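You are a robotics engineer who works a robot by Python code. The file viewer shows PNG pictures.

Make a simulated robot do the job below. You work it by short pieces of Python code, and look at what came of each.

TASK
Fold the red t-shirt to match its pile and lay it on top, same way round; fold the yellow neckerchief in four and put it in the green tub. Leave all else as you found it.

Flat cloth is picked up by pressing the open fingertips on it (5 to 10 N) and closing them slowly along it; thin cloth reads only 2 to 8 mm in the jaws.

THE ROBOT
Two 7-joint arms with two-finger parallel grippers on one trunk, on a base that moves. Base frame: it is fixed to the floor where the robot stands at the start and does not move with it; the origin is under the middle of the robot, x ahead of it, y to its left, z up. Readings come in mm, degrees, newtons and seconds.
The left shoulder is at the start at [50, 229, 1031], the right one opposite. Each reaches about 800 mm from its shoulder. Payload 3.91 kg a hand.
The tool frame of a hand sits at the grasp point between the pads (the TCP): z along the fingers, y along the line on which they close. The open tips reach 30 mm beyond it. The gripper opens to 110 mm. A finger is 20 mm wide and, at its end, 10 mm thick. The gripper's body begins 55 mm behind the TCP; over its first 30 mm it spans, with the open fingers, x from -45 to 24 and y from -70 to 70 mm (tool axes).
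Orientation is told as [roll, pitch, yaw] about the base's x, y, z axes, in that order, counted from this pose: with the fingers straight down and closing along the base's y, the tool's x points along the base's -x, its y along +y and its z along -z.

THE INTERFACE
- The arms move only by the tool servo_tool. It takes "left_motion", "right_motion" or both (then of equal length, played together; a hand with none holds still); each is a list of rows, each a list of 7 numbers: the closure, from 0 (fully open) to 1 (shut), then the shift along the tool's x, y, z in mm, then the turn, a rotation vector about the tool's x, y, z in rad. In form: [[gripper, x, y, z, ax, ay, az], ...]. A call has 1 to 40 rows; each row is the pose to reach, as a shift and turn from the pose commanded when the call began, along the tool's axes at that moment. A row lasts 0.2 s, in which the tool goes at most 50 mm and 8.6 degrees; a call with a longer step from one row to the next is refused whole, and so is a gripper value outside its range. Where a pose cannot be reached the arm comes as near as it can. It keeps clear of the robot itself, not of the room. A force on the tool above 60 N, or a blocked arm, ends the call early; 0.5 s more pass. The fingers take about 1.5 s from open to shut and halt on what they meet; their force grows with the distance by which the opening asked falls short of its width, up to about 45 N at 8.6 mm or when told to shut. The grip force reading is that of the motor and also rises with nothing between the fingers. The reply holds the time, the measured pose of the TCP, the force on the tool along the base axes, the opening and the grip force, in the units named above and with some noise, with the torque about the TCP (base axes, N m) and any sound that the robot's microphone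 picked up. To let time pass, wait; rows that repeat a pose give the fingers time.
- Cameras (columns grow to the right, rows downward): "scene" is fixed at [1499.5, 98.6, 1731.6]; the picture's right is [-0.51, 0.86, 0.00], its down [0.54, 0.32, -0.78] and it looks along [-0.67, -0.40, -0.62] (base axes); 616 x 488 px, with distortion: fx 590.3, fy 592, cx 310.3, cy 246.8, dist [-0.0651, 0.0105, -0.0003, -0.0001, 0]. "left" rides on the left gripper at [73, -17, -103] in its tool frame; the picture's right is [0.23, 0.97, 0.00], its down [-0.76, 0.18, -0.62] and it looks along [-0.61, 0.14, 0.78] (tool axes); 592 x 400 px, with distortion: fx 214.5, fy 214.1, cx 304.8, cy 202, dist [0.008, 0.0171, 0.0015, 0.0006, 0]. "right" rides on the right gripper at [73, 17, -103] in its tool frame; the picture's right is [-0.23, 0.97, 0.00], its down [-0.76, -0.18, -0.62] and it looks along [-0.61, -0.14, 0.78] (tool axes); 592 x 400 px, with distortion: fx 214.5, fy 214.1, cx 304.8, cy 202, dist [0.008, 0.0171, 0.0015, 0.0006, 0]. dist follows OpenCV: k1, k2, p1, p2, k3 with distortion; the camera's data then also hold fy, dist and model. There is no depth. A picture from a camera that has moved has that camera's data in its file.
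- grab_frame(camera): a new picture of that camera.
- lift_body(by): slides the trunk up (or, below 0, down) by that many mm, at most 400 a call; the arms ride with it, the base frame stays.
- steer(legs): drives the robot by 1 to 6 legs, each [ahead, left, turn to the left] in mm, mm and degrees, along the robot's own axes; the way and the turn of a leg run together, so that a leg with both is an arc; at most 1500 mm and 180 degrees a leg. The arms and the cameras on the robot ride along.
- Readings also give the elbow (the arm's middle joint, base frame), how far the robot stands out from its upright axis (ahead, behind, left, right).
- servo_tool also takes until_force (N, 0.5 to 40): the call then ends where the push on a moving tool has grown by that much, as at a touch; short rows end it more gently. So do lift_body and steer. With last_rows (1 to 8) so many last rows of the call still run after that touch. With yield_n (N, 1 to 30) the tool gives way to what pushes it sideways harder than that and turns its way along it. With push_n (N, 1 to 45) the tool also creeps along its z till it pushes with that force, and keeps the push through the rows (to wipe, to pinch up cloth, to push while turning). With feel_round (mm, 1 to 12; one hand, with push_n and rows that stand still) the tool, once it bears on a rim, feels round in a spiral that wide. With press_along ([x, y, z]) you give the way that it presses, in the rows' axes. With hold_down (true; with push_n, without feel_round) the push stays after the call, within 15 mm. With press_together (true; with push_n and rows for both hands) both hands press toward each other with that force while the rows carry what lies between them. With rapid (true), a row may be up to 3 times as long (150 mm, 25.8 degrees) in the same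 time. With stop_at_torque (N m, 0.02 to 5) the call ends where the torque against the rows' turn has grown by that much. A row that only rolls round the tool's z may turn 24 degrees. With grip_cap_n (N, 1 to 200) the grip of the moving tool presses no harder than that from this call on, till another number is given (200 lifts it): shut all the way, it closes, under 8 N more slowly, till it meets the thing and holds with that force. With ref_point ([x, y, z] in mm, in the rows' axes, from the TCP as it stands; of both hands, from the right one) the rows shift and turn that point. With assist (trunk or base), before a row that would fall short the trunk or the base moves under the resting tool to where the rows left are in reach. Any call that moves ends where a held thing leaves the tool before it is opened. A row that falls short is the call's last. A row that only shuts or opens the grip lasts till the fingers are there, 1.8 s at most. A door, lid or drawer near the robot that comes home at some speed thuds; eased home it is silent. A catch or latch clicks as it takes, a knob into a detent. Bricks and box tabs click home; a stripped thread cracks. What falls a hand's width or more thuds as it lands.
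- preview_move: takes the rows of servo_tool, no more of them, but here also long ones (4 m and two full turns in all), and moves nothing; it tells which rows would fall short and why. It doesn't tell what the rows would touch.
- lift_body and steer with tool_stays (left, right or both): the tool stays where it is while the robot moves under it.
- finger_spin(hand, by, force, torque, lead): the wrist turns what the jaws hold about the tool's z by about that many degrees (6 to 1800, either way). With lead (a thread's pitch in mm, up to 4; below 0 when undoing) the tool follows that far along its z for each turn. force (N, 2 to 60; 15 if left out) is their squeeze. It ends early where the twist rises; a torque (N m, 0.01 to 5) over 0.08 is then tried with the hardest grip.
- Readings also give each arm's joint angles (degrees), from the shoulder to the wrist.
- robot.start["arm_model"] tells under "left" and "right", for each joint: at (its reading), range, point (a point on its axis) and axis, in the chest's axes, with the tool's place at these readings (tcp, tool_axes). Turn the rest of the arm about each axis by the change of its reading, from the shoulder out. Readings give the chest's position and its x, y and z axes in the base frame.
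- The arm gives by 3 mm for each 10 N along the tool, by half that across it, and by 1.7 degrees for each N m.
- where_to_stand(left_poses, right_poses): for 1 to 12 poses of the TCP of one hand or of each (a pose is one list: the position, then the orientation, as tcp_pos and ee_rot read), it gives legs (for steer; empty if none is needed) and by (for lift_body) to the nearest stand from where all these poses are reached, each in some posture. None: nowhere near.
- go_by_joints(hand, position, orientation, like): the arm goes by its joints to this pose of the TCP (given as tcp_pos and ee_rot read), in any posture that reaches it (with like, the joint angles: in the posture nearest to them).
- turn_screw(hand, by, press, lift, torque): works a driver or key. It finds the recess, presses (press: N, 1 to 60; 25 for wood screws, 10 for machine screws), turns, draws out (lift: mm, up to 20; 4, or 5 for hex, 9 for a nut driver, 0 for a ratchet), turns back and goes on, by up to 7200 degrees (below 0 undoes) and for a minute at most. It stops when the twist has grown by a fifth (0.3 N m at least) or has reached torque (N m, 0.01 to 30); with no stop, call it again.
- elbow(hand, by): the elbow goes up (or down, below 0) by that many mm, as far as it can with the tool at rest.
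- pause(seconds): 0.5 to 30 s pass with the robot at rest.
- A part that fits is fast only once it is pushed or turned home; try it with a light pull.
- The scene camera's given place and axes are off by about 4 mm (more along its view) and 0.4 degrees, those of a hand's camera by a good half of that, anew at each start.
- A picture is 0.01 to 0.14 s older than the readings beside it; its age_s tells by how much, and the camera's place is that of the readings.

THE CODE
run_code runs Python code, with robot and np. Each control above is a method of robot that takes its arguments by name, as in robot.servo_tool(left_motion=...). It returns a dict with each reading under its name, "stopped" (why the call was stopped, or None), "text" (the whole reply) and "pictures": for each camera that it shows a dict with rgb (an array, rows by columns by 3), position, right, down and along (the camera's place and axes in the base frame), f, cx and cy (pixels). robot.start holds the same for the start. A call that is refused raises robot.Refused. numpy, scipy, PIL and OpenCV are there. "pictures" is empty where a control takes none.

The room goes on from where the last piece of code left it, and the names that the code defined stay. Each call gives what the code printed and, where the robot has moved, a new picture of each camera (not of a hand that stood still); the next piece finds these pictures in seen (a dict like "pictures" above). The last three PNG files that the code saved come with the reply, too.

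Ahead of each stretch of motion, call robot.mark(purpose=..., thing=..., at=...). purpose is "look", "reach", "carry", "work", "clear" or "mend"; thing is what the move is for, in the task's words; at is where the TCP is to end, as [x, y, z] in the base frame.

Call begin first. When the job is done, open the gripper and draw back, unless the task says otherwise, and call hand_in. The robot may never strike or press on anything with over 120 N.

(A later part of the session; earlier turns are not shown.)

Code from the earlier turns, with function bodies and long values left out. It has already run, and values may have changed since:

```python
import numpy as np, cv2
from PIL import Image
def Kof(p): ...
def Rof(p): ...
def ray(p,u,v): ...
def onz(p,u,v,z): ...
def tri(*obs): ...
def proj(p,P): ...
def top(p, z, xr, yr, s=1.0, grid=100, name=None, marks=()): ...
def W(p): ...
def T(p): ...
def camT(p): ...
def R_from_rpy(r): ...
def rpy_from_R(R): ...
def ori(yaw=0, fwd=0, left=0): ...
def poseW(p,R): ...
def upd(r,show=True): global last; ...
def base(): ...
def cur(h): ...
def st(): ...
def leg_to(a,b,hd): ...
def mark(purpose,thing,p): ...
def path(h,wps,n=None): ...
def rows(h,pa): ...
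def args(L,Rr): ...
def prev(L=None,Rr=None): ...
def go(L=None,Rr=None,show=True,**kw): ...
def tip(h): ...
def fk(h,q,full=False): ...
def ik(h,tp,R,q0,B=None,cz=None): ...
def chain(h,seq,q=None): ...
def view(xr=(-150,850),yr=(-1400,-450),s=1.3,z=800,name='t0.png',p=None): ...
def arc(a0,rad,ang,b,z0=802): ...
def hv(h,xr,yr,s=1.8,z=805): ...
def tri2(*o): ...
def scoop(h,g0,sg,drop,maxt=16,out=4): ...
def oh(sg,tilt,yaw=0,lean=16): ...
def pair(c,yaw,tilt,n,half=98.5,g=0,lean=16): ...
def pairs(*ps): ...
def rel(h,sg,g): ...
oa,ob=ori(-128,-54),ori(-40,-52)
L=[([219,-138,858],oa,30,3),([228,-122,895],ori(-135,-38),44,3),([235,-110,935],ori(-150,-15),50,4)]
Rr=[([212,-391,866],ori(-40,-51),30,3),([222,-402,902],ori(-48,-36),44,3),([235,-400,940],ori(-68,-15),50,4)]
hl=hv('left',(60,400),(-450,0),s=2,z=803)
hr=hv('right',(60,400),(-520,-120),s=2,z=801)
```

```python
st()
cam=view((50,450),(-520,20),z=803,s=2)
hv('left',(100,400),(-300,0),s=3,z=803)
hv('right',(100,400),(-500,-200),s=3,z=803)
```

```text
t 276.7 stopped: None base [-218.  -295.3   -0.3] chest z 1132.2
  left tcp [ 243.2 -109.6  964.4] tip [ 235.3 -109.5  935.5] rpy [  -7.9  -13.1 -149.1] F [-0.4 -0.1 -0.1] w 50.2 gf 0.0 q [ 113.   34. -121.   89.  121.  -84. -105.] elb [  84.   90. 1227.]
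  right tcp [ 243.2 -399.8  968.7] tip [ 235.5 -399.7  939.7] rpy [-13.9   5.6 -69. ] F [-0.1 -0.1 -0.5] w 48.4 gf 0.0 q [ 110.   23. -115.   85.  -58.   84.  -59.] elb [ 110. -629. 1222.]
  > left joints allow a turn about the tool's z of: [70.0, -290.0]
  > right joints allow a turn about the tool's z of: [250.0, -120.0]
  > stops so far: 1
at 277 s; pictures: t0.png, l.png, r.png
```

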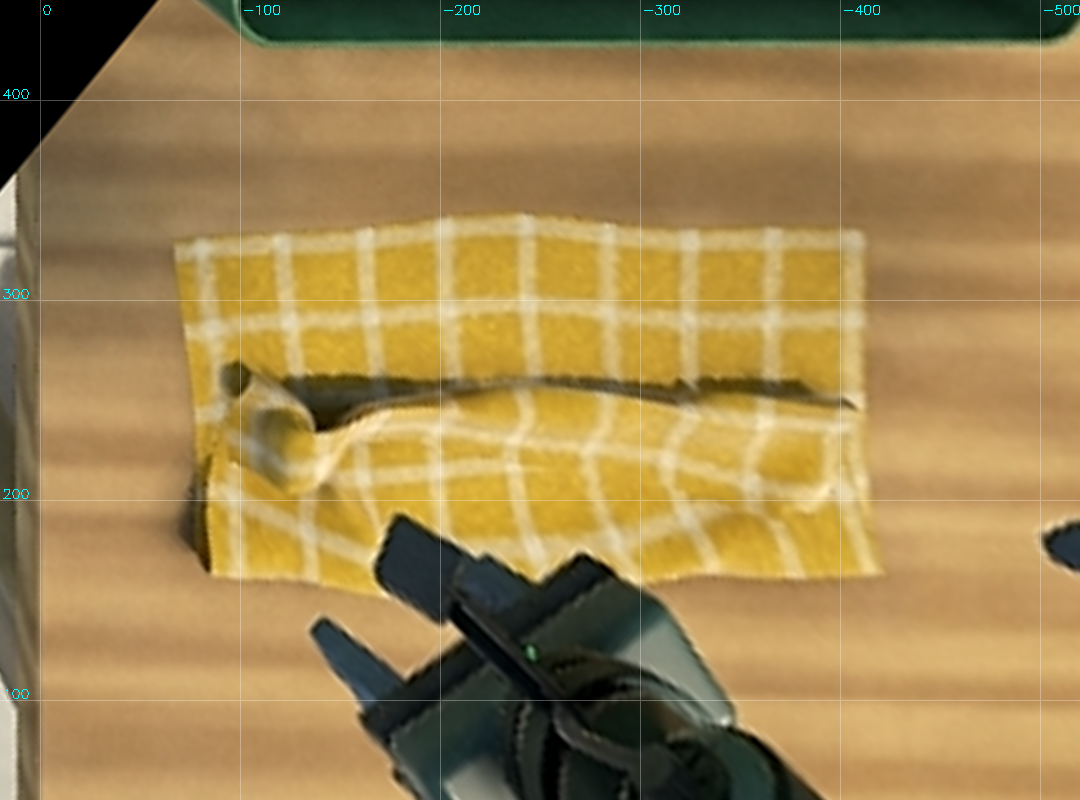

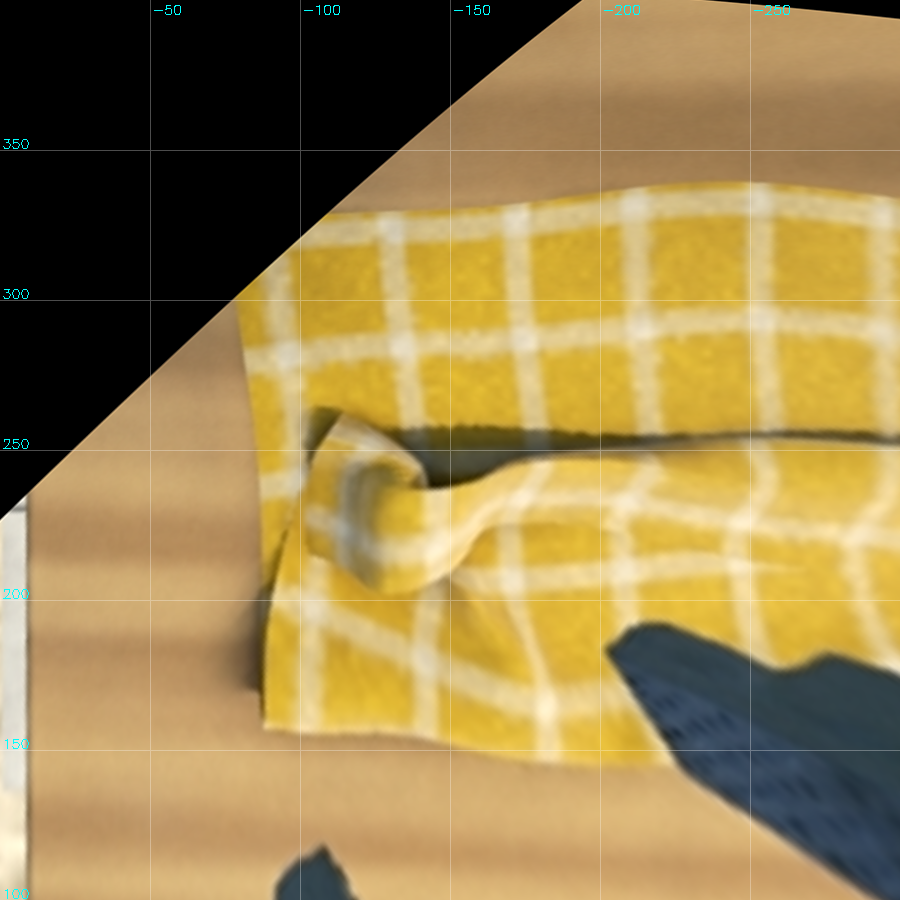

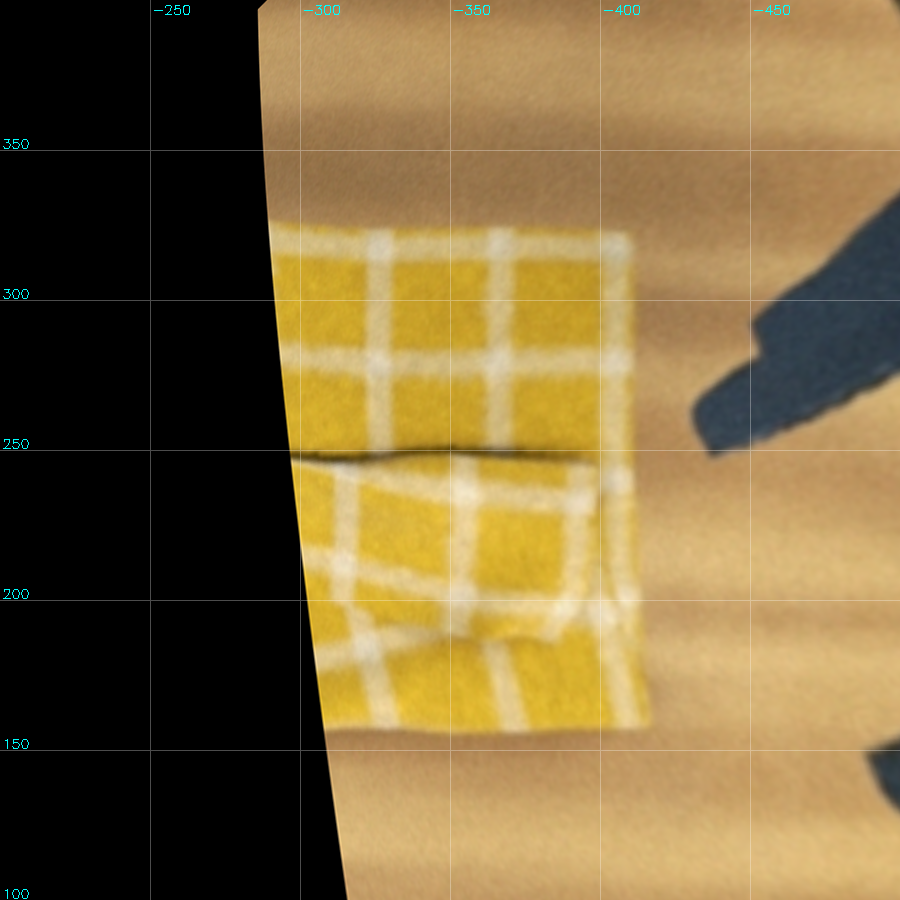

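```python
ps=camT(robot.grab_frame(camera='scene')['pictures']['scene'])
pl=camT(robot.grab_frame(camera='left')['pictures']['left'])
pr=camT(robot.grab_frame(camera='right')['pictures']['right'])
def crop(p,pts,name,s,m=15):
    uv=proj(p,pts);h,w=p['rgb'].shape[:2]
    u0,v0=np.maximum(uv.min(0)-m,0).astype(int);u1,v1=np.minimum(uv.max(0)+m,[w,h]).astype(int)
    im=cv2.resize(p['rgb'][v0:v1,u0:u1],None,fx=s,fy=s,interpolation=cv2.INTER_CUBIC)
    Image.fromarray(im).save(name);print(name,u0,v0,s,p['position'].round())
    return (u0,v0,s)
box=[[140,-70,800],[340,-70,800],[340,-420,800],[140,-420,800]]
cs=crop(ps,box,'s.png',7)
cl=crop(pl,[[140,-70,800],[300,-80,800],[340,-420,800],[140,-420,800]],'l.png',3.5)
cr=crop(pr,[[140,-300,800],[340,-295,800],[340,-420,800],[140,-420,800]],'r.png',5)
```

```text
s.png 228 279 7 [ 778.  340. 1732.]
l.png 238 0 3.5 [ 323.  -58. 1050.]
r.png 244 0 5 [ 260. -326. 1071.]
at 277 s; pictures: s.png, l.png, r.png
```

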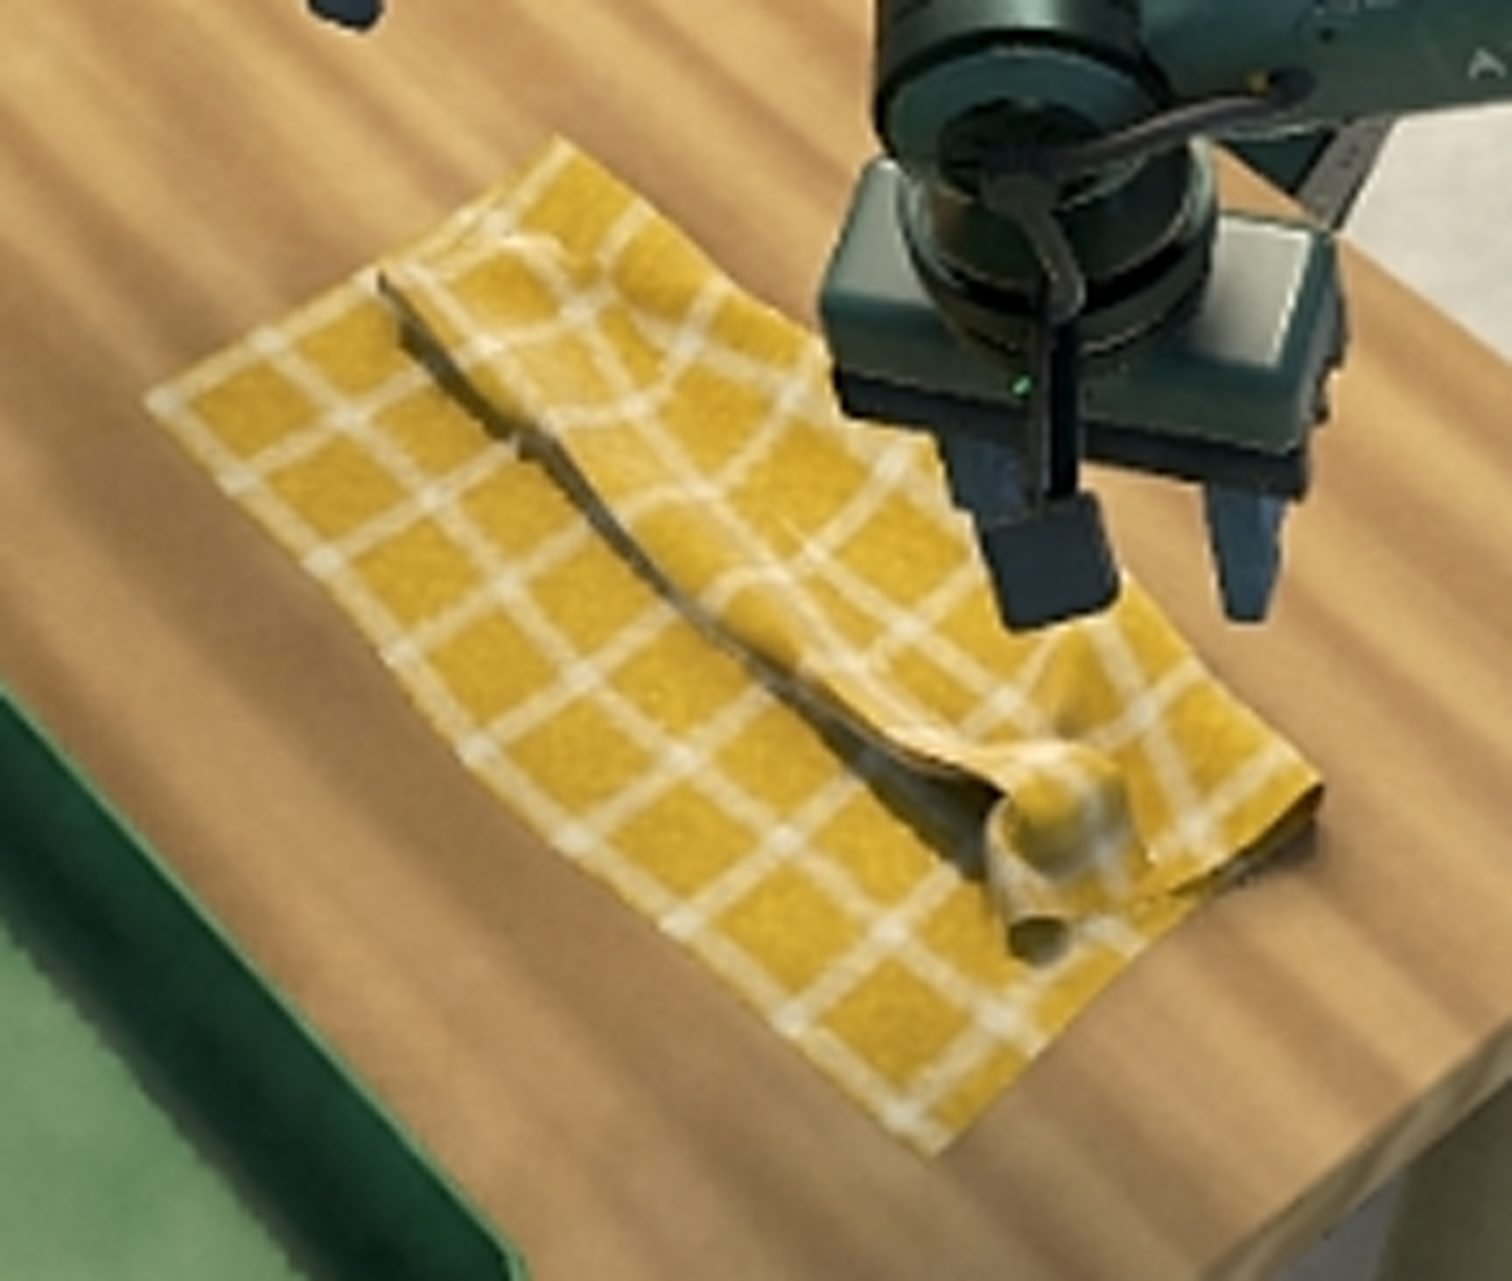

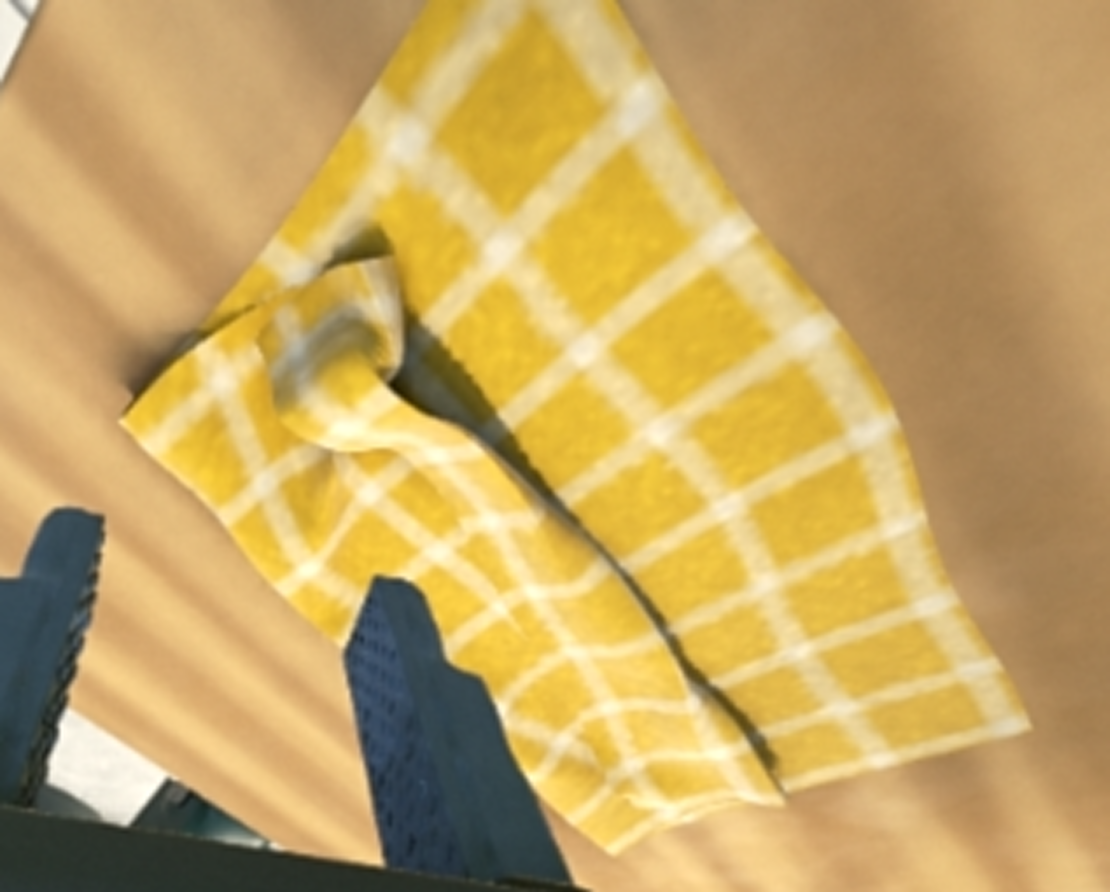

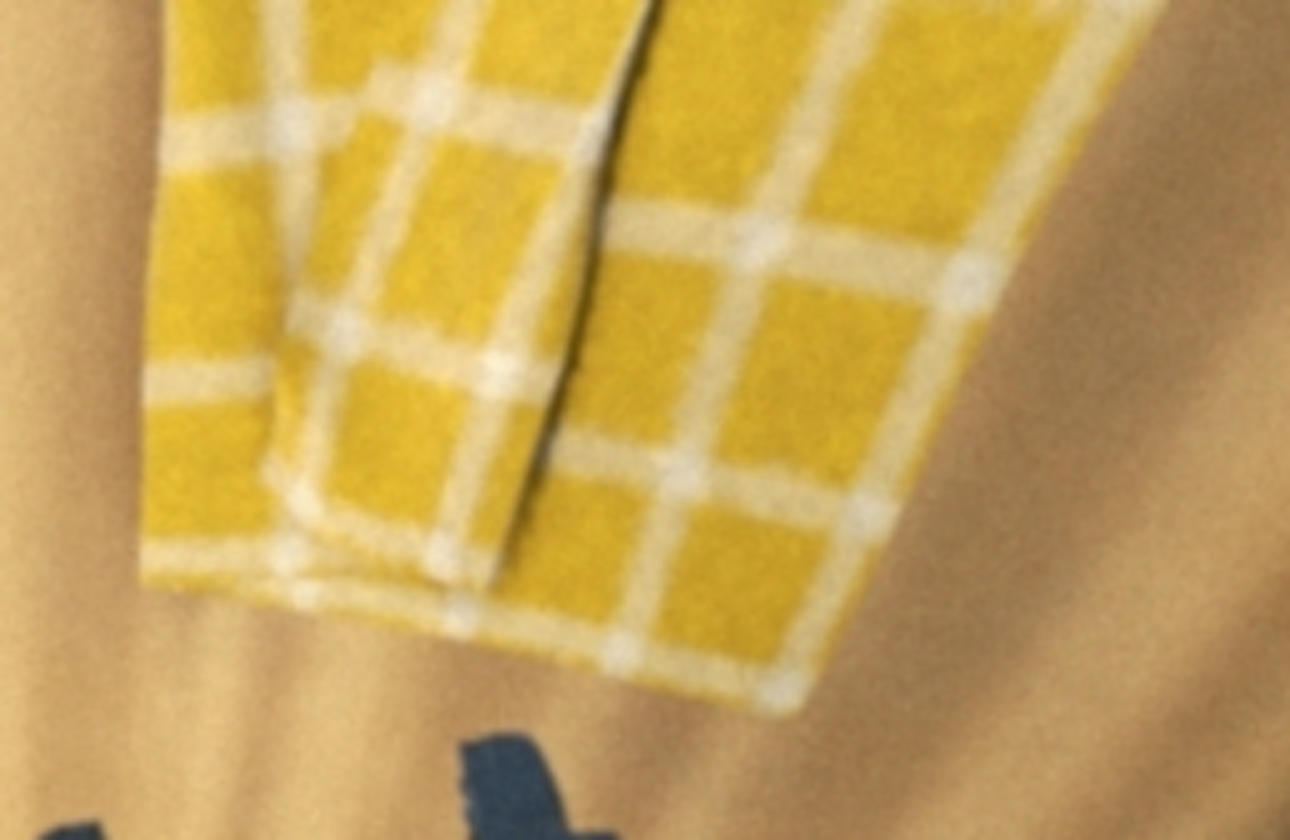

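```python
def U(c,x,y): return (c[0]+(x+.5)/c[2]-.5,c[1]+(y+.5)/c[2]-.5)
def t3(name,s=None,l=None,r=None):
    o=[]
    if s:o.append((ps,*U(cs,*s)))
    if l:o.append((pl,*U(cl,*l)))
    if r:o.append((pr,*U(cr,*r)))
    print(name,*tri(*o))
t3('flat x1',(1003,1020),(403,143))
t3('flat x3',(783,840),(583,352))
t3('flat x5',(582,678),(728,503))
t3('flat x8',(347,417),(840,712),(683,472))
t3('L corner',(1150,865),(258,340))
t3('crease L',(1010,930),(393,257))
t3('330x1',(1090,835),(295,365))
t3('330x2',(1040,755),(345,435))
t3('330x3',(925,740),(430,452))
t3('330x4',(855,665),(503,520))
t3('330x5',(778,578),(535,592))
t3('330x6',(700,495),(575,652))
t3('330x7',(640,410),(600,710),(435,100))
t3('330x8',(575,315),(625,770),(345,333))
t3('330x9',(520,240),(645,805),(303,502))
t3('289x8',(490,352),(730,755),(500,370))
t3('crease R',(382,272),(782,803),(492,587))
t3('208x1',(1195,835),(222,380))
t3('208x2',(1143,715),(265,487))
t3('208x3',(1090,620),(305,570))
t3('249x3',(1003,700),(370,495))
t3('249x4',(912,628),(437,553))
t3('208x7',(685,345),(562,745),(292,125))
t3('208x9',(487,218),None,(290,555))
t3('fold L',(1320,783),(123,420))
t3('fold R',(558,135),(613,853),(140,580))
```

```text
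flat x1 [275.7 -96.8 781.6] [2.5, 2.5]
flat x3 [ 283.8 -177.7  788.1] [3.9, 3.9]
flat x5 [ 295.8 -248.6  801.9] [3.9, 3.9]
flat x8 [ 284.7 -367.8  804.7] [6.0, 5.1, 5.8]
L corner [ 204.3 -108.3  775.8] [0.4, 0.4]
crease L [ 255.4 -116.5  783.2] [3.4, 3.4]
330x1 [ 210.9 -123.7  779.7] [1.1, 1.1]
330x2 [ 204.  -154.6  779.3] [1.5, 1.5]
330x3 [ 222.2 -183.   774.5] [1.8, 1.8]
330x4 [ 245.  -192.3  823.3] [5.5, 5.5]
330x5 [ 234.9 -232.7  815.8] [4.8, 4.8]
330x6 [ 230.4 -270.6  814.6] [4.6, 4.6]
330x7 [ 215.6 -314.8  806.1] [6.1, 4.7, 2.8]
330x8 [ 207.1 -353.4  811.3] [7.2, 4.7, 3.7]
330x9 [ 201.2 -387.5  810.5] [5.4, 3.9, 2.0]
289x8 [ 244.2 -353.   819.9] [6.4, 6.2, 6.6]
crease R [ 251.2 -393.5  823.7] [5.2, 3.6, 4.5]
208x1 [ 180.7 -110.9  767.5] [0.9, 0.9]
208x2 [ 143.5 -164.7  740.1] [1.2, 1.2]
208x3 [ -23.4 -327.9  508.8] [3.2, 3.2]
249x3 [ 178.7 -194.7  746.8] [2.7, 2.7]
249x4 [ 209.7 -204.6  800. ] [4.8, 4.8]
208x7 [ 191.6 -322.3  811.7] [5.7, 3.8, 4.2]
208x9 [ 199.7 -404.3  801. ] [4.9, 4.9]
fold L [154.6 -90.  792.3] [2.0, 2.0]
fold R [ 168.4 -410.7  818.1] [4.1, 1.8, 4.5]
at 277 s; pictures: none, as the robot has not moved
```

```python
Rq=ori(-90,8)
L=[((183,-148,850),Rq,2,9),((184,-150,818),Rq,2,2)]
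Rr=[((175,-337,850),Rq,2,9),((176,-335,817),Rq,2,2)]
prev(L,Rr)
```

```text
left_motion 11 max step 17.2 7.1
right_motion 11 max step 18.1 3.5
every row is in reach
at 277 s; pictures: scene
```

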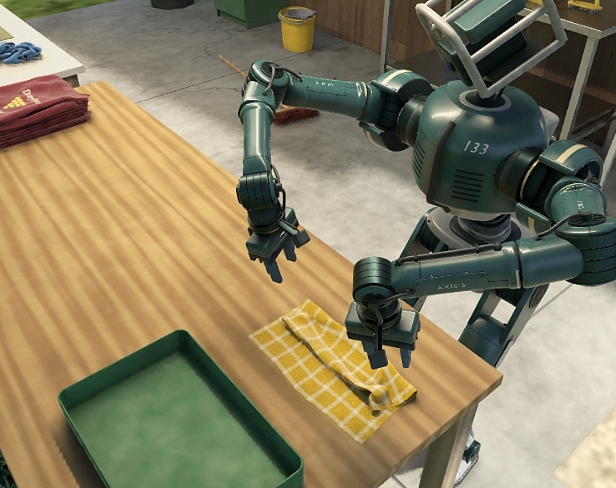

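```python
mark('mend','yellow neckerchief',(180,-150,835))
L=[((183,-148,850),Rq,2,9),((184,-150,828),Rq,2,2)]
Rr=[((175,-337,850),Rq,2,9),((176,-335,826),Rq,2,2)]
go(L,Rr)
pl2=hv('left',(120,340),(-280,-60),s=4,z=810)
pr2=hv('right',(120,340),(-440,-220),s=4,z=808)
```

```text
t 279.4 stopped: None base [-218.  -295.3   -0.3] chest z 1132.1
  left tcp [ 180.  -151.2  857.5] tip [ 184.  -151.4  827.8] rpy [  7.7  -0.3 -89.7] F [0.1 0.  0.1] w 0.0 gf 33.8 q [ 106.   36. -126.  119.   80.  -60.   -6.] elb [  85.  103. 1192.]
  right tcp [ 170.5 -334.9  855.7] tip [ 174.8 -335.   826. ] rpy [  8.3  -0.2 -89.7] F [-0.2  0.2 -0.1] w 0.0 gf 34.3 q [ 111.   11. -129.  112.  -91.   52.    6.] elb [ 122. -571. 1229.]
  > left joints allow a turn about the tool's z of: [160.0, -180.0]
  > right joints allow a turn about the tool's z of: [160.0, -170.0]
  > stops so far: 1
at 279 s; pictures: scene, right, left, l.png, r.png
```

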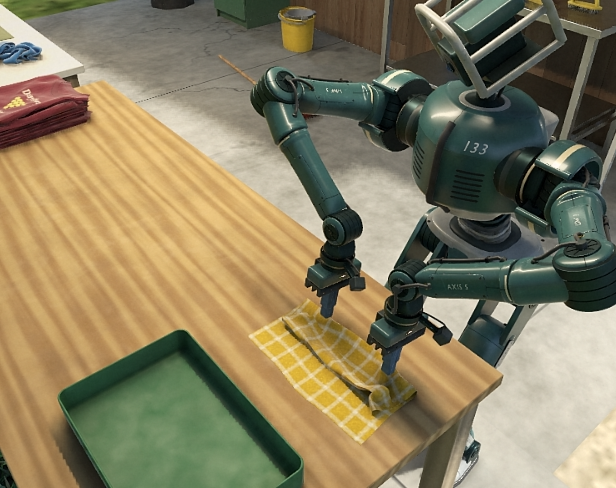

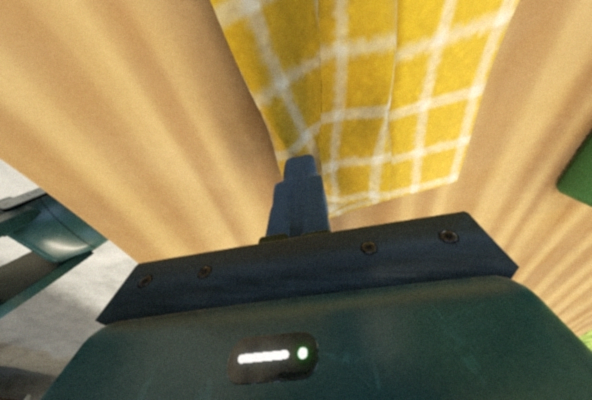

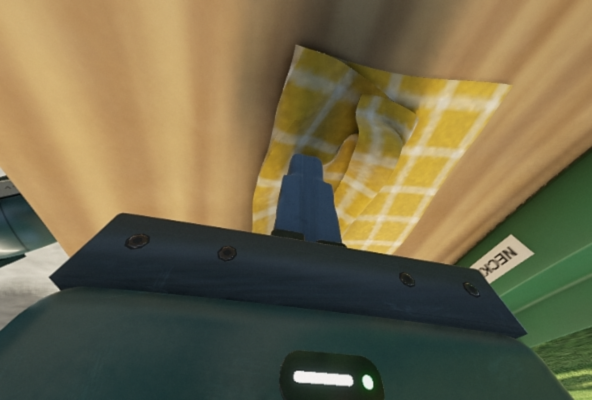

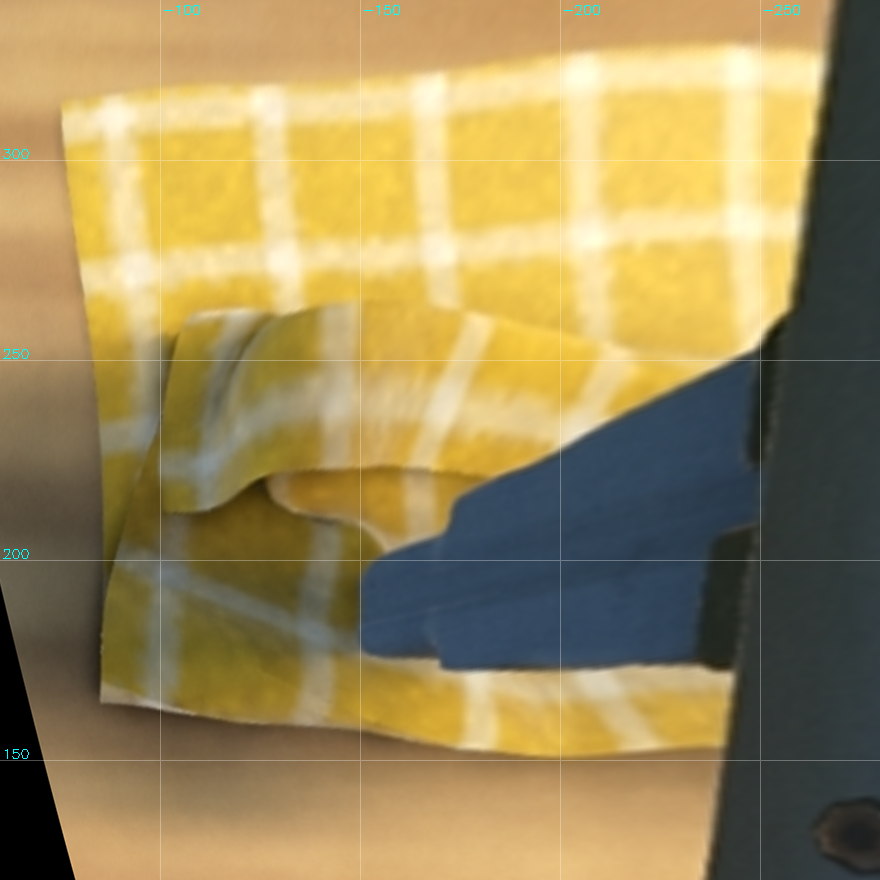

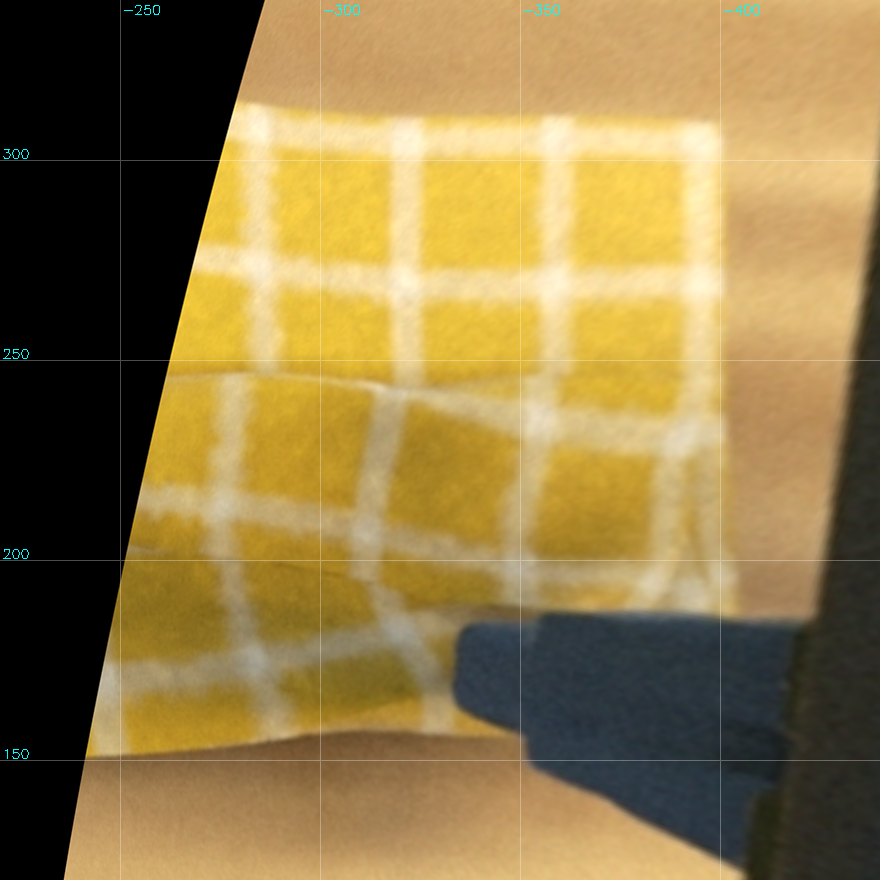

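```python
mark('mend','yellow neckerchief',(237,-150,830))
go([((182,-150,802),Rq,0,4)],[((176,-335,800),Rq,0,4)],until_force=3)
def sweep(h,ws):
    t0=tip(h);out=[]
    for w in ws:
        tl=np.interp(w,[0,20,50,110],[8,5,3.2,2.2])
        # near finger's outer corner stays where it is
        c=t0+np.array([-10*np.cos(np.radians(8)),0,-10*np.sin(np.radians(8))])
        p=c+(w/2+10)*np.array([np.cos(np.radians(tl)),0,np.sin(np.radians(tl))])
        out.append((p,ori(-90,tl),w,1))
    return out
```

```text
t 281.2 stopped: stopped in row 4 (left hand): the force on the tool changed by as much as was asked; the commanded pose now lies on the row's line, as far along as the tool got base [-218.  -295.3   -0.3] chest z 1132.6
  left tcp [ 178.7 -149.9  833.7] tip [ 182.9 -149.8  804. ] rpy [  8.    0.1 -90.2] F [0.3 0.  1.3] w 0.0 gf 33.3 q [ 100.   37. -125.  118.   75.  -60.   -5.] elb [  89.  105. 1168.]
  right tcp [ 172.  -335.3  831.2] tip [ 176.  -335.2  801.5] rpy [  7.8   0.2 -90.1] F [-0.2  0.2  0.1] w 0.0 gf 34.4 q [ 106.   11. -130.  110.  -95.   52.    7.] elb [ 129. -570. 1206.]
  > left joints allow a turn about the tool's z of: [170.0, -180.0]
  > right joints allow a turn about the tool's z of: [170.0, -180.0]
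  > stops so far: 1
  > stopped in row 4 (left hand): the force on the tool changed by as much as was asked; the commanded pose now lies on the row's line, as far along as the tool got
at 281 s; pictures: scene, right, left
```

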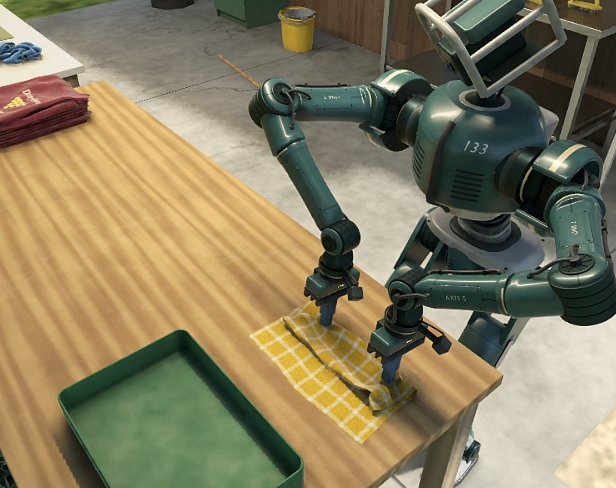

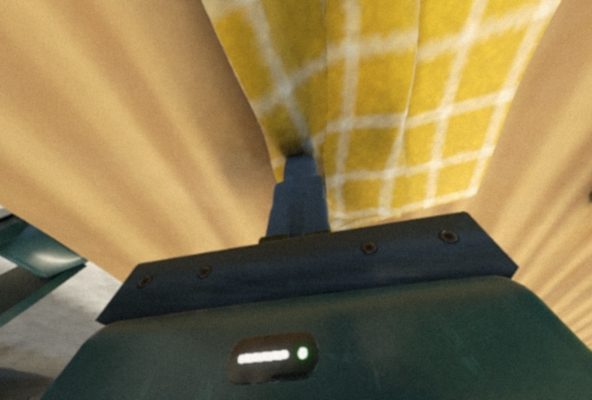

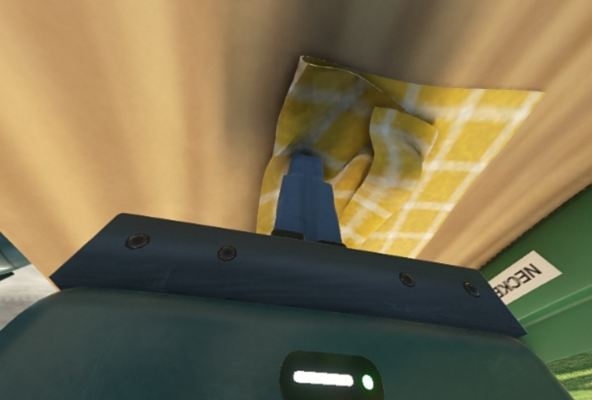

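```python
ws=[0,0]+list(np.linspace(6,110,18))
L=sweep('left',ws);Rr=sweep('right',ws)
Rr=[(p+np.array([0,0,-1.0]),R,w,n) for p,R,w,n in Rr]
go(L,Rr,push_n=4)
cam=view((100,400),(-470,-20),z=805,s=2.4)
pl2=hv('left',(120,360),(-280,-40),s=3.5,z=806)
pr2=hv('right',(120,360),(-460,-220),s=3.5,z=804)
```

```text
t 285.7 stopped: None base [-218.  -295.4   -0.3] chest z 1132.6
  left tcp [ 236.  -149.2  834.2] tip [ 237.2 -149.1  804.2] rpy [  2.3   0.1 -90.1] F [-0.4 -0.4  1.2] w 110.0 gf 0.4 q [  98.   33. -120.  101.   89.  -62.  -23.] elb [ 100.   87. 1158.]
  right tcp [ 228.7 -334.7  831.1] tip [ 229.6 -334.9  801.1] rpy [  1.7  -0.4 -90.2] F [-1.5 -0.   5.2] w 110.0 gf 0.3 q [ 101.   12. -125.   92.  -81.   57.  -15.] elb [ 134. -572. 1180.]
  > left joints allow a turn about the tool's z of: [150.0, -190.0]
  > right joints allow a turn about the tool's z of: [190.0, -150.0]
  > stops so far: 1
at 286 s; pictures: scene, right, left, t0.png, l.png, r.png
```

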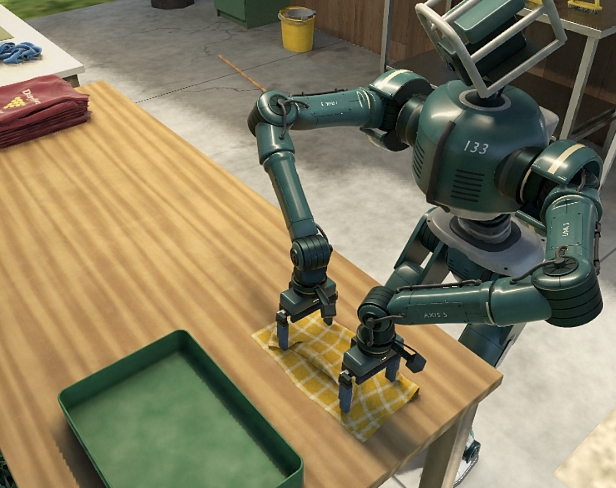

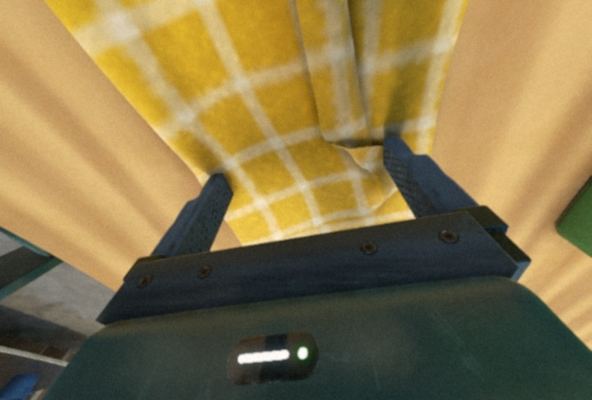

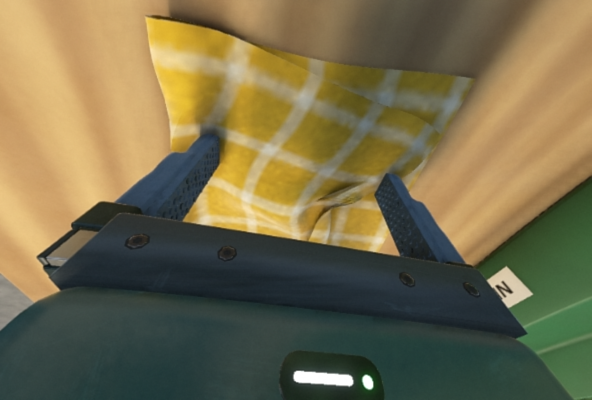

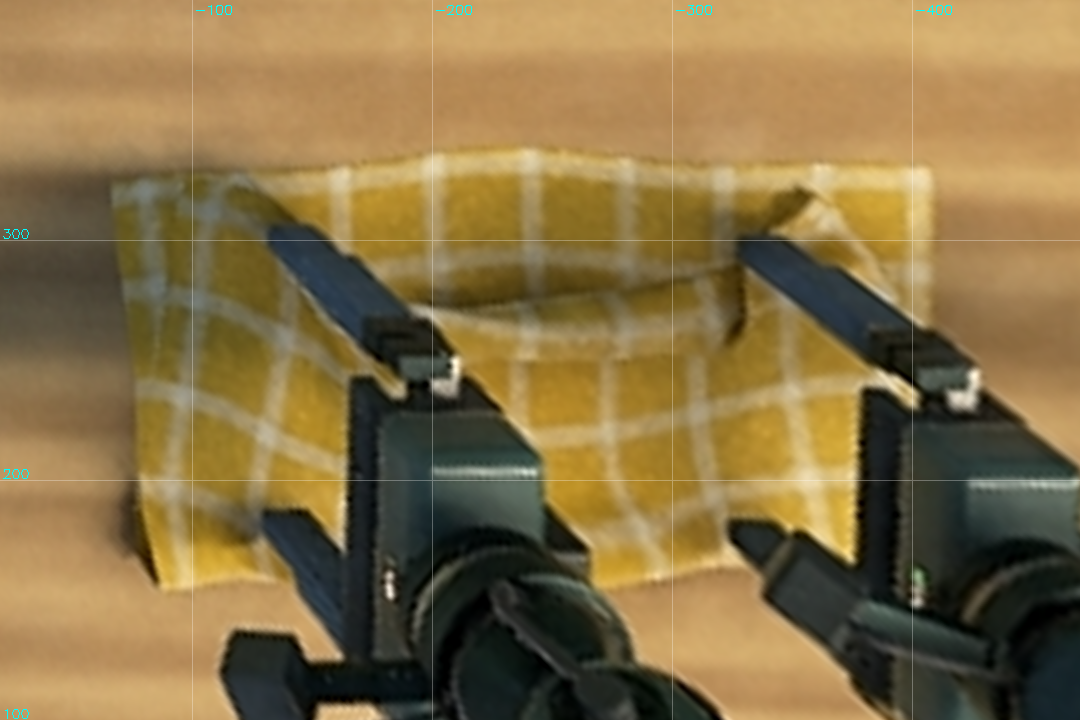

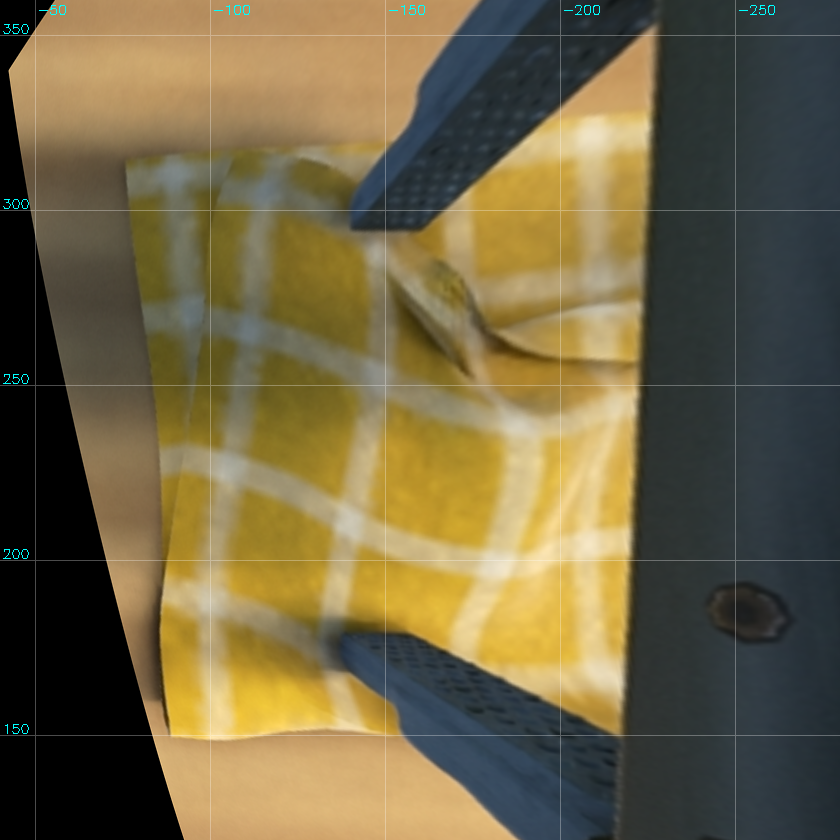

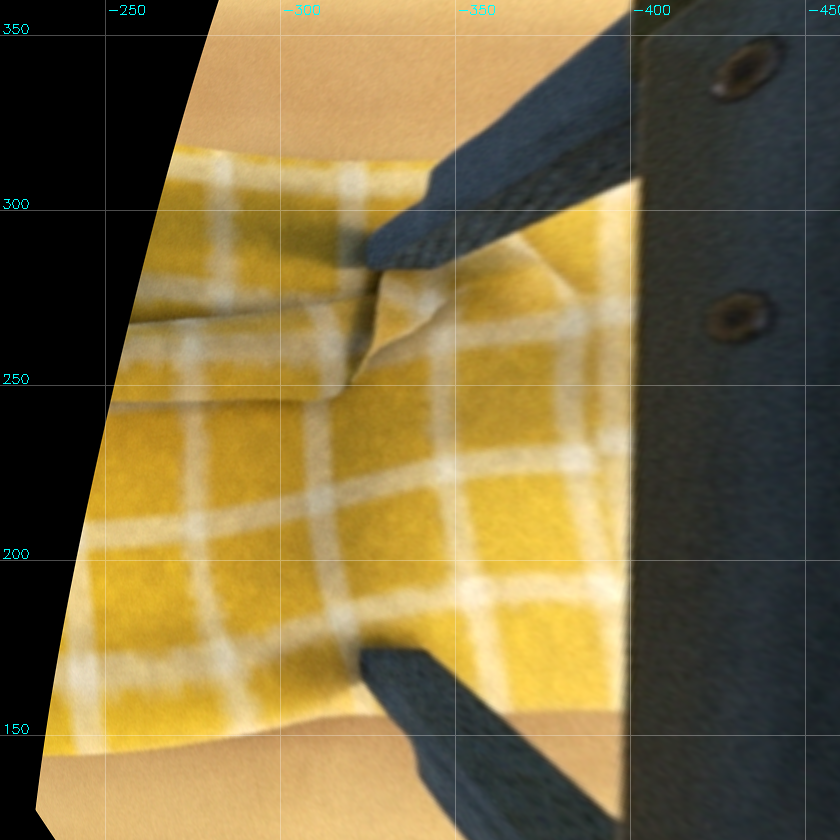

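```python
def raw3(boxs=None,boxl=None,boxr=None,ss=7,sl=3,sr=3):
    global ps,pl,pr,cs,cl,cr
    ps=camT(robot.grab_frame(camera='scene')['pictures']['scene'])
    pl=camT(robot.grab_frame(camera='left')['pictures']['left'])
    pr=camT(robot.grab_frame(camera='right')['pictures']['right'])
    cs=crop(ps,boxs or box,'s.png',ss)
    if boxl: cl=crop(pl,boxl,'l.png',sl)
    if boxr: cr=crop(pr,boxr,'r.png',sr)
raw3(None,[[220,-70,800],[340,-70,800],[340,-240,800],[220,-240,800]],[[220,-250,800],[330,-270,800],[330,-410,800],[220,-410,800]],7,4.5,4.5)
```

```text
s.png 228 279 7 [ 778.  340. 1732.]
l.png 251 0 4.5 [214. -76. 937.]
r.png 225 0 4.5 [ 244. -261.  933.]
at 286 s; pictures: s.png, l.png, r.png
```

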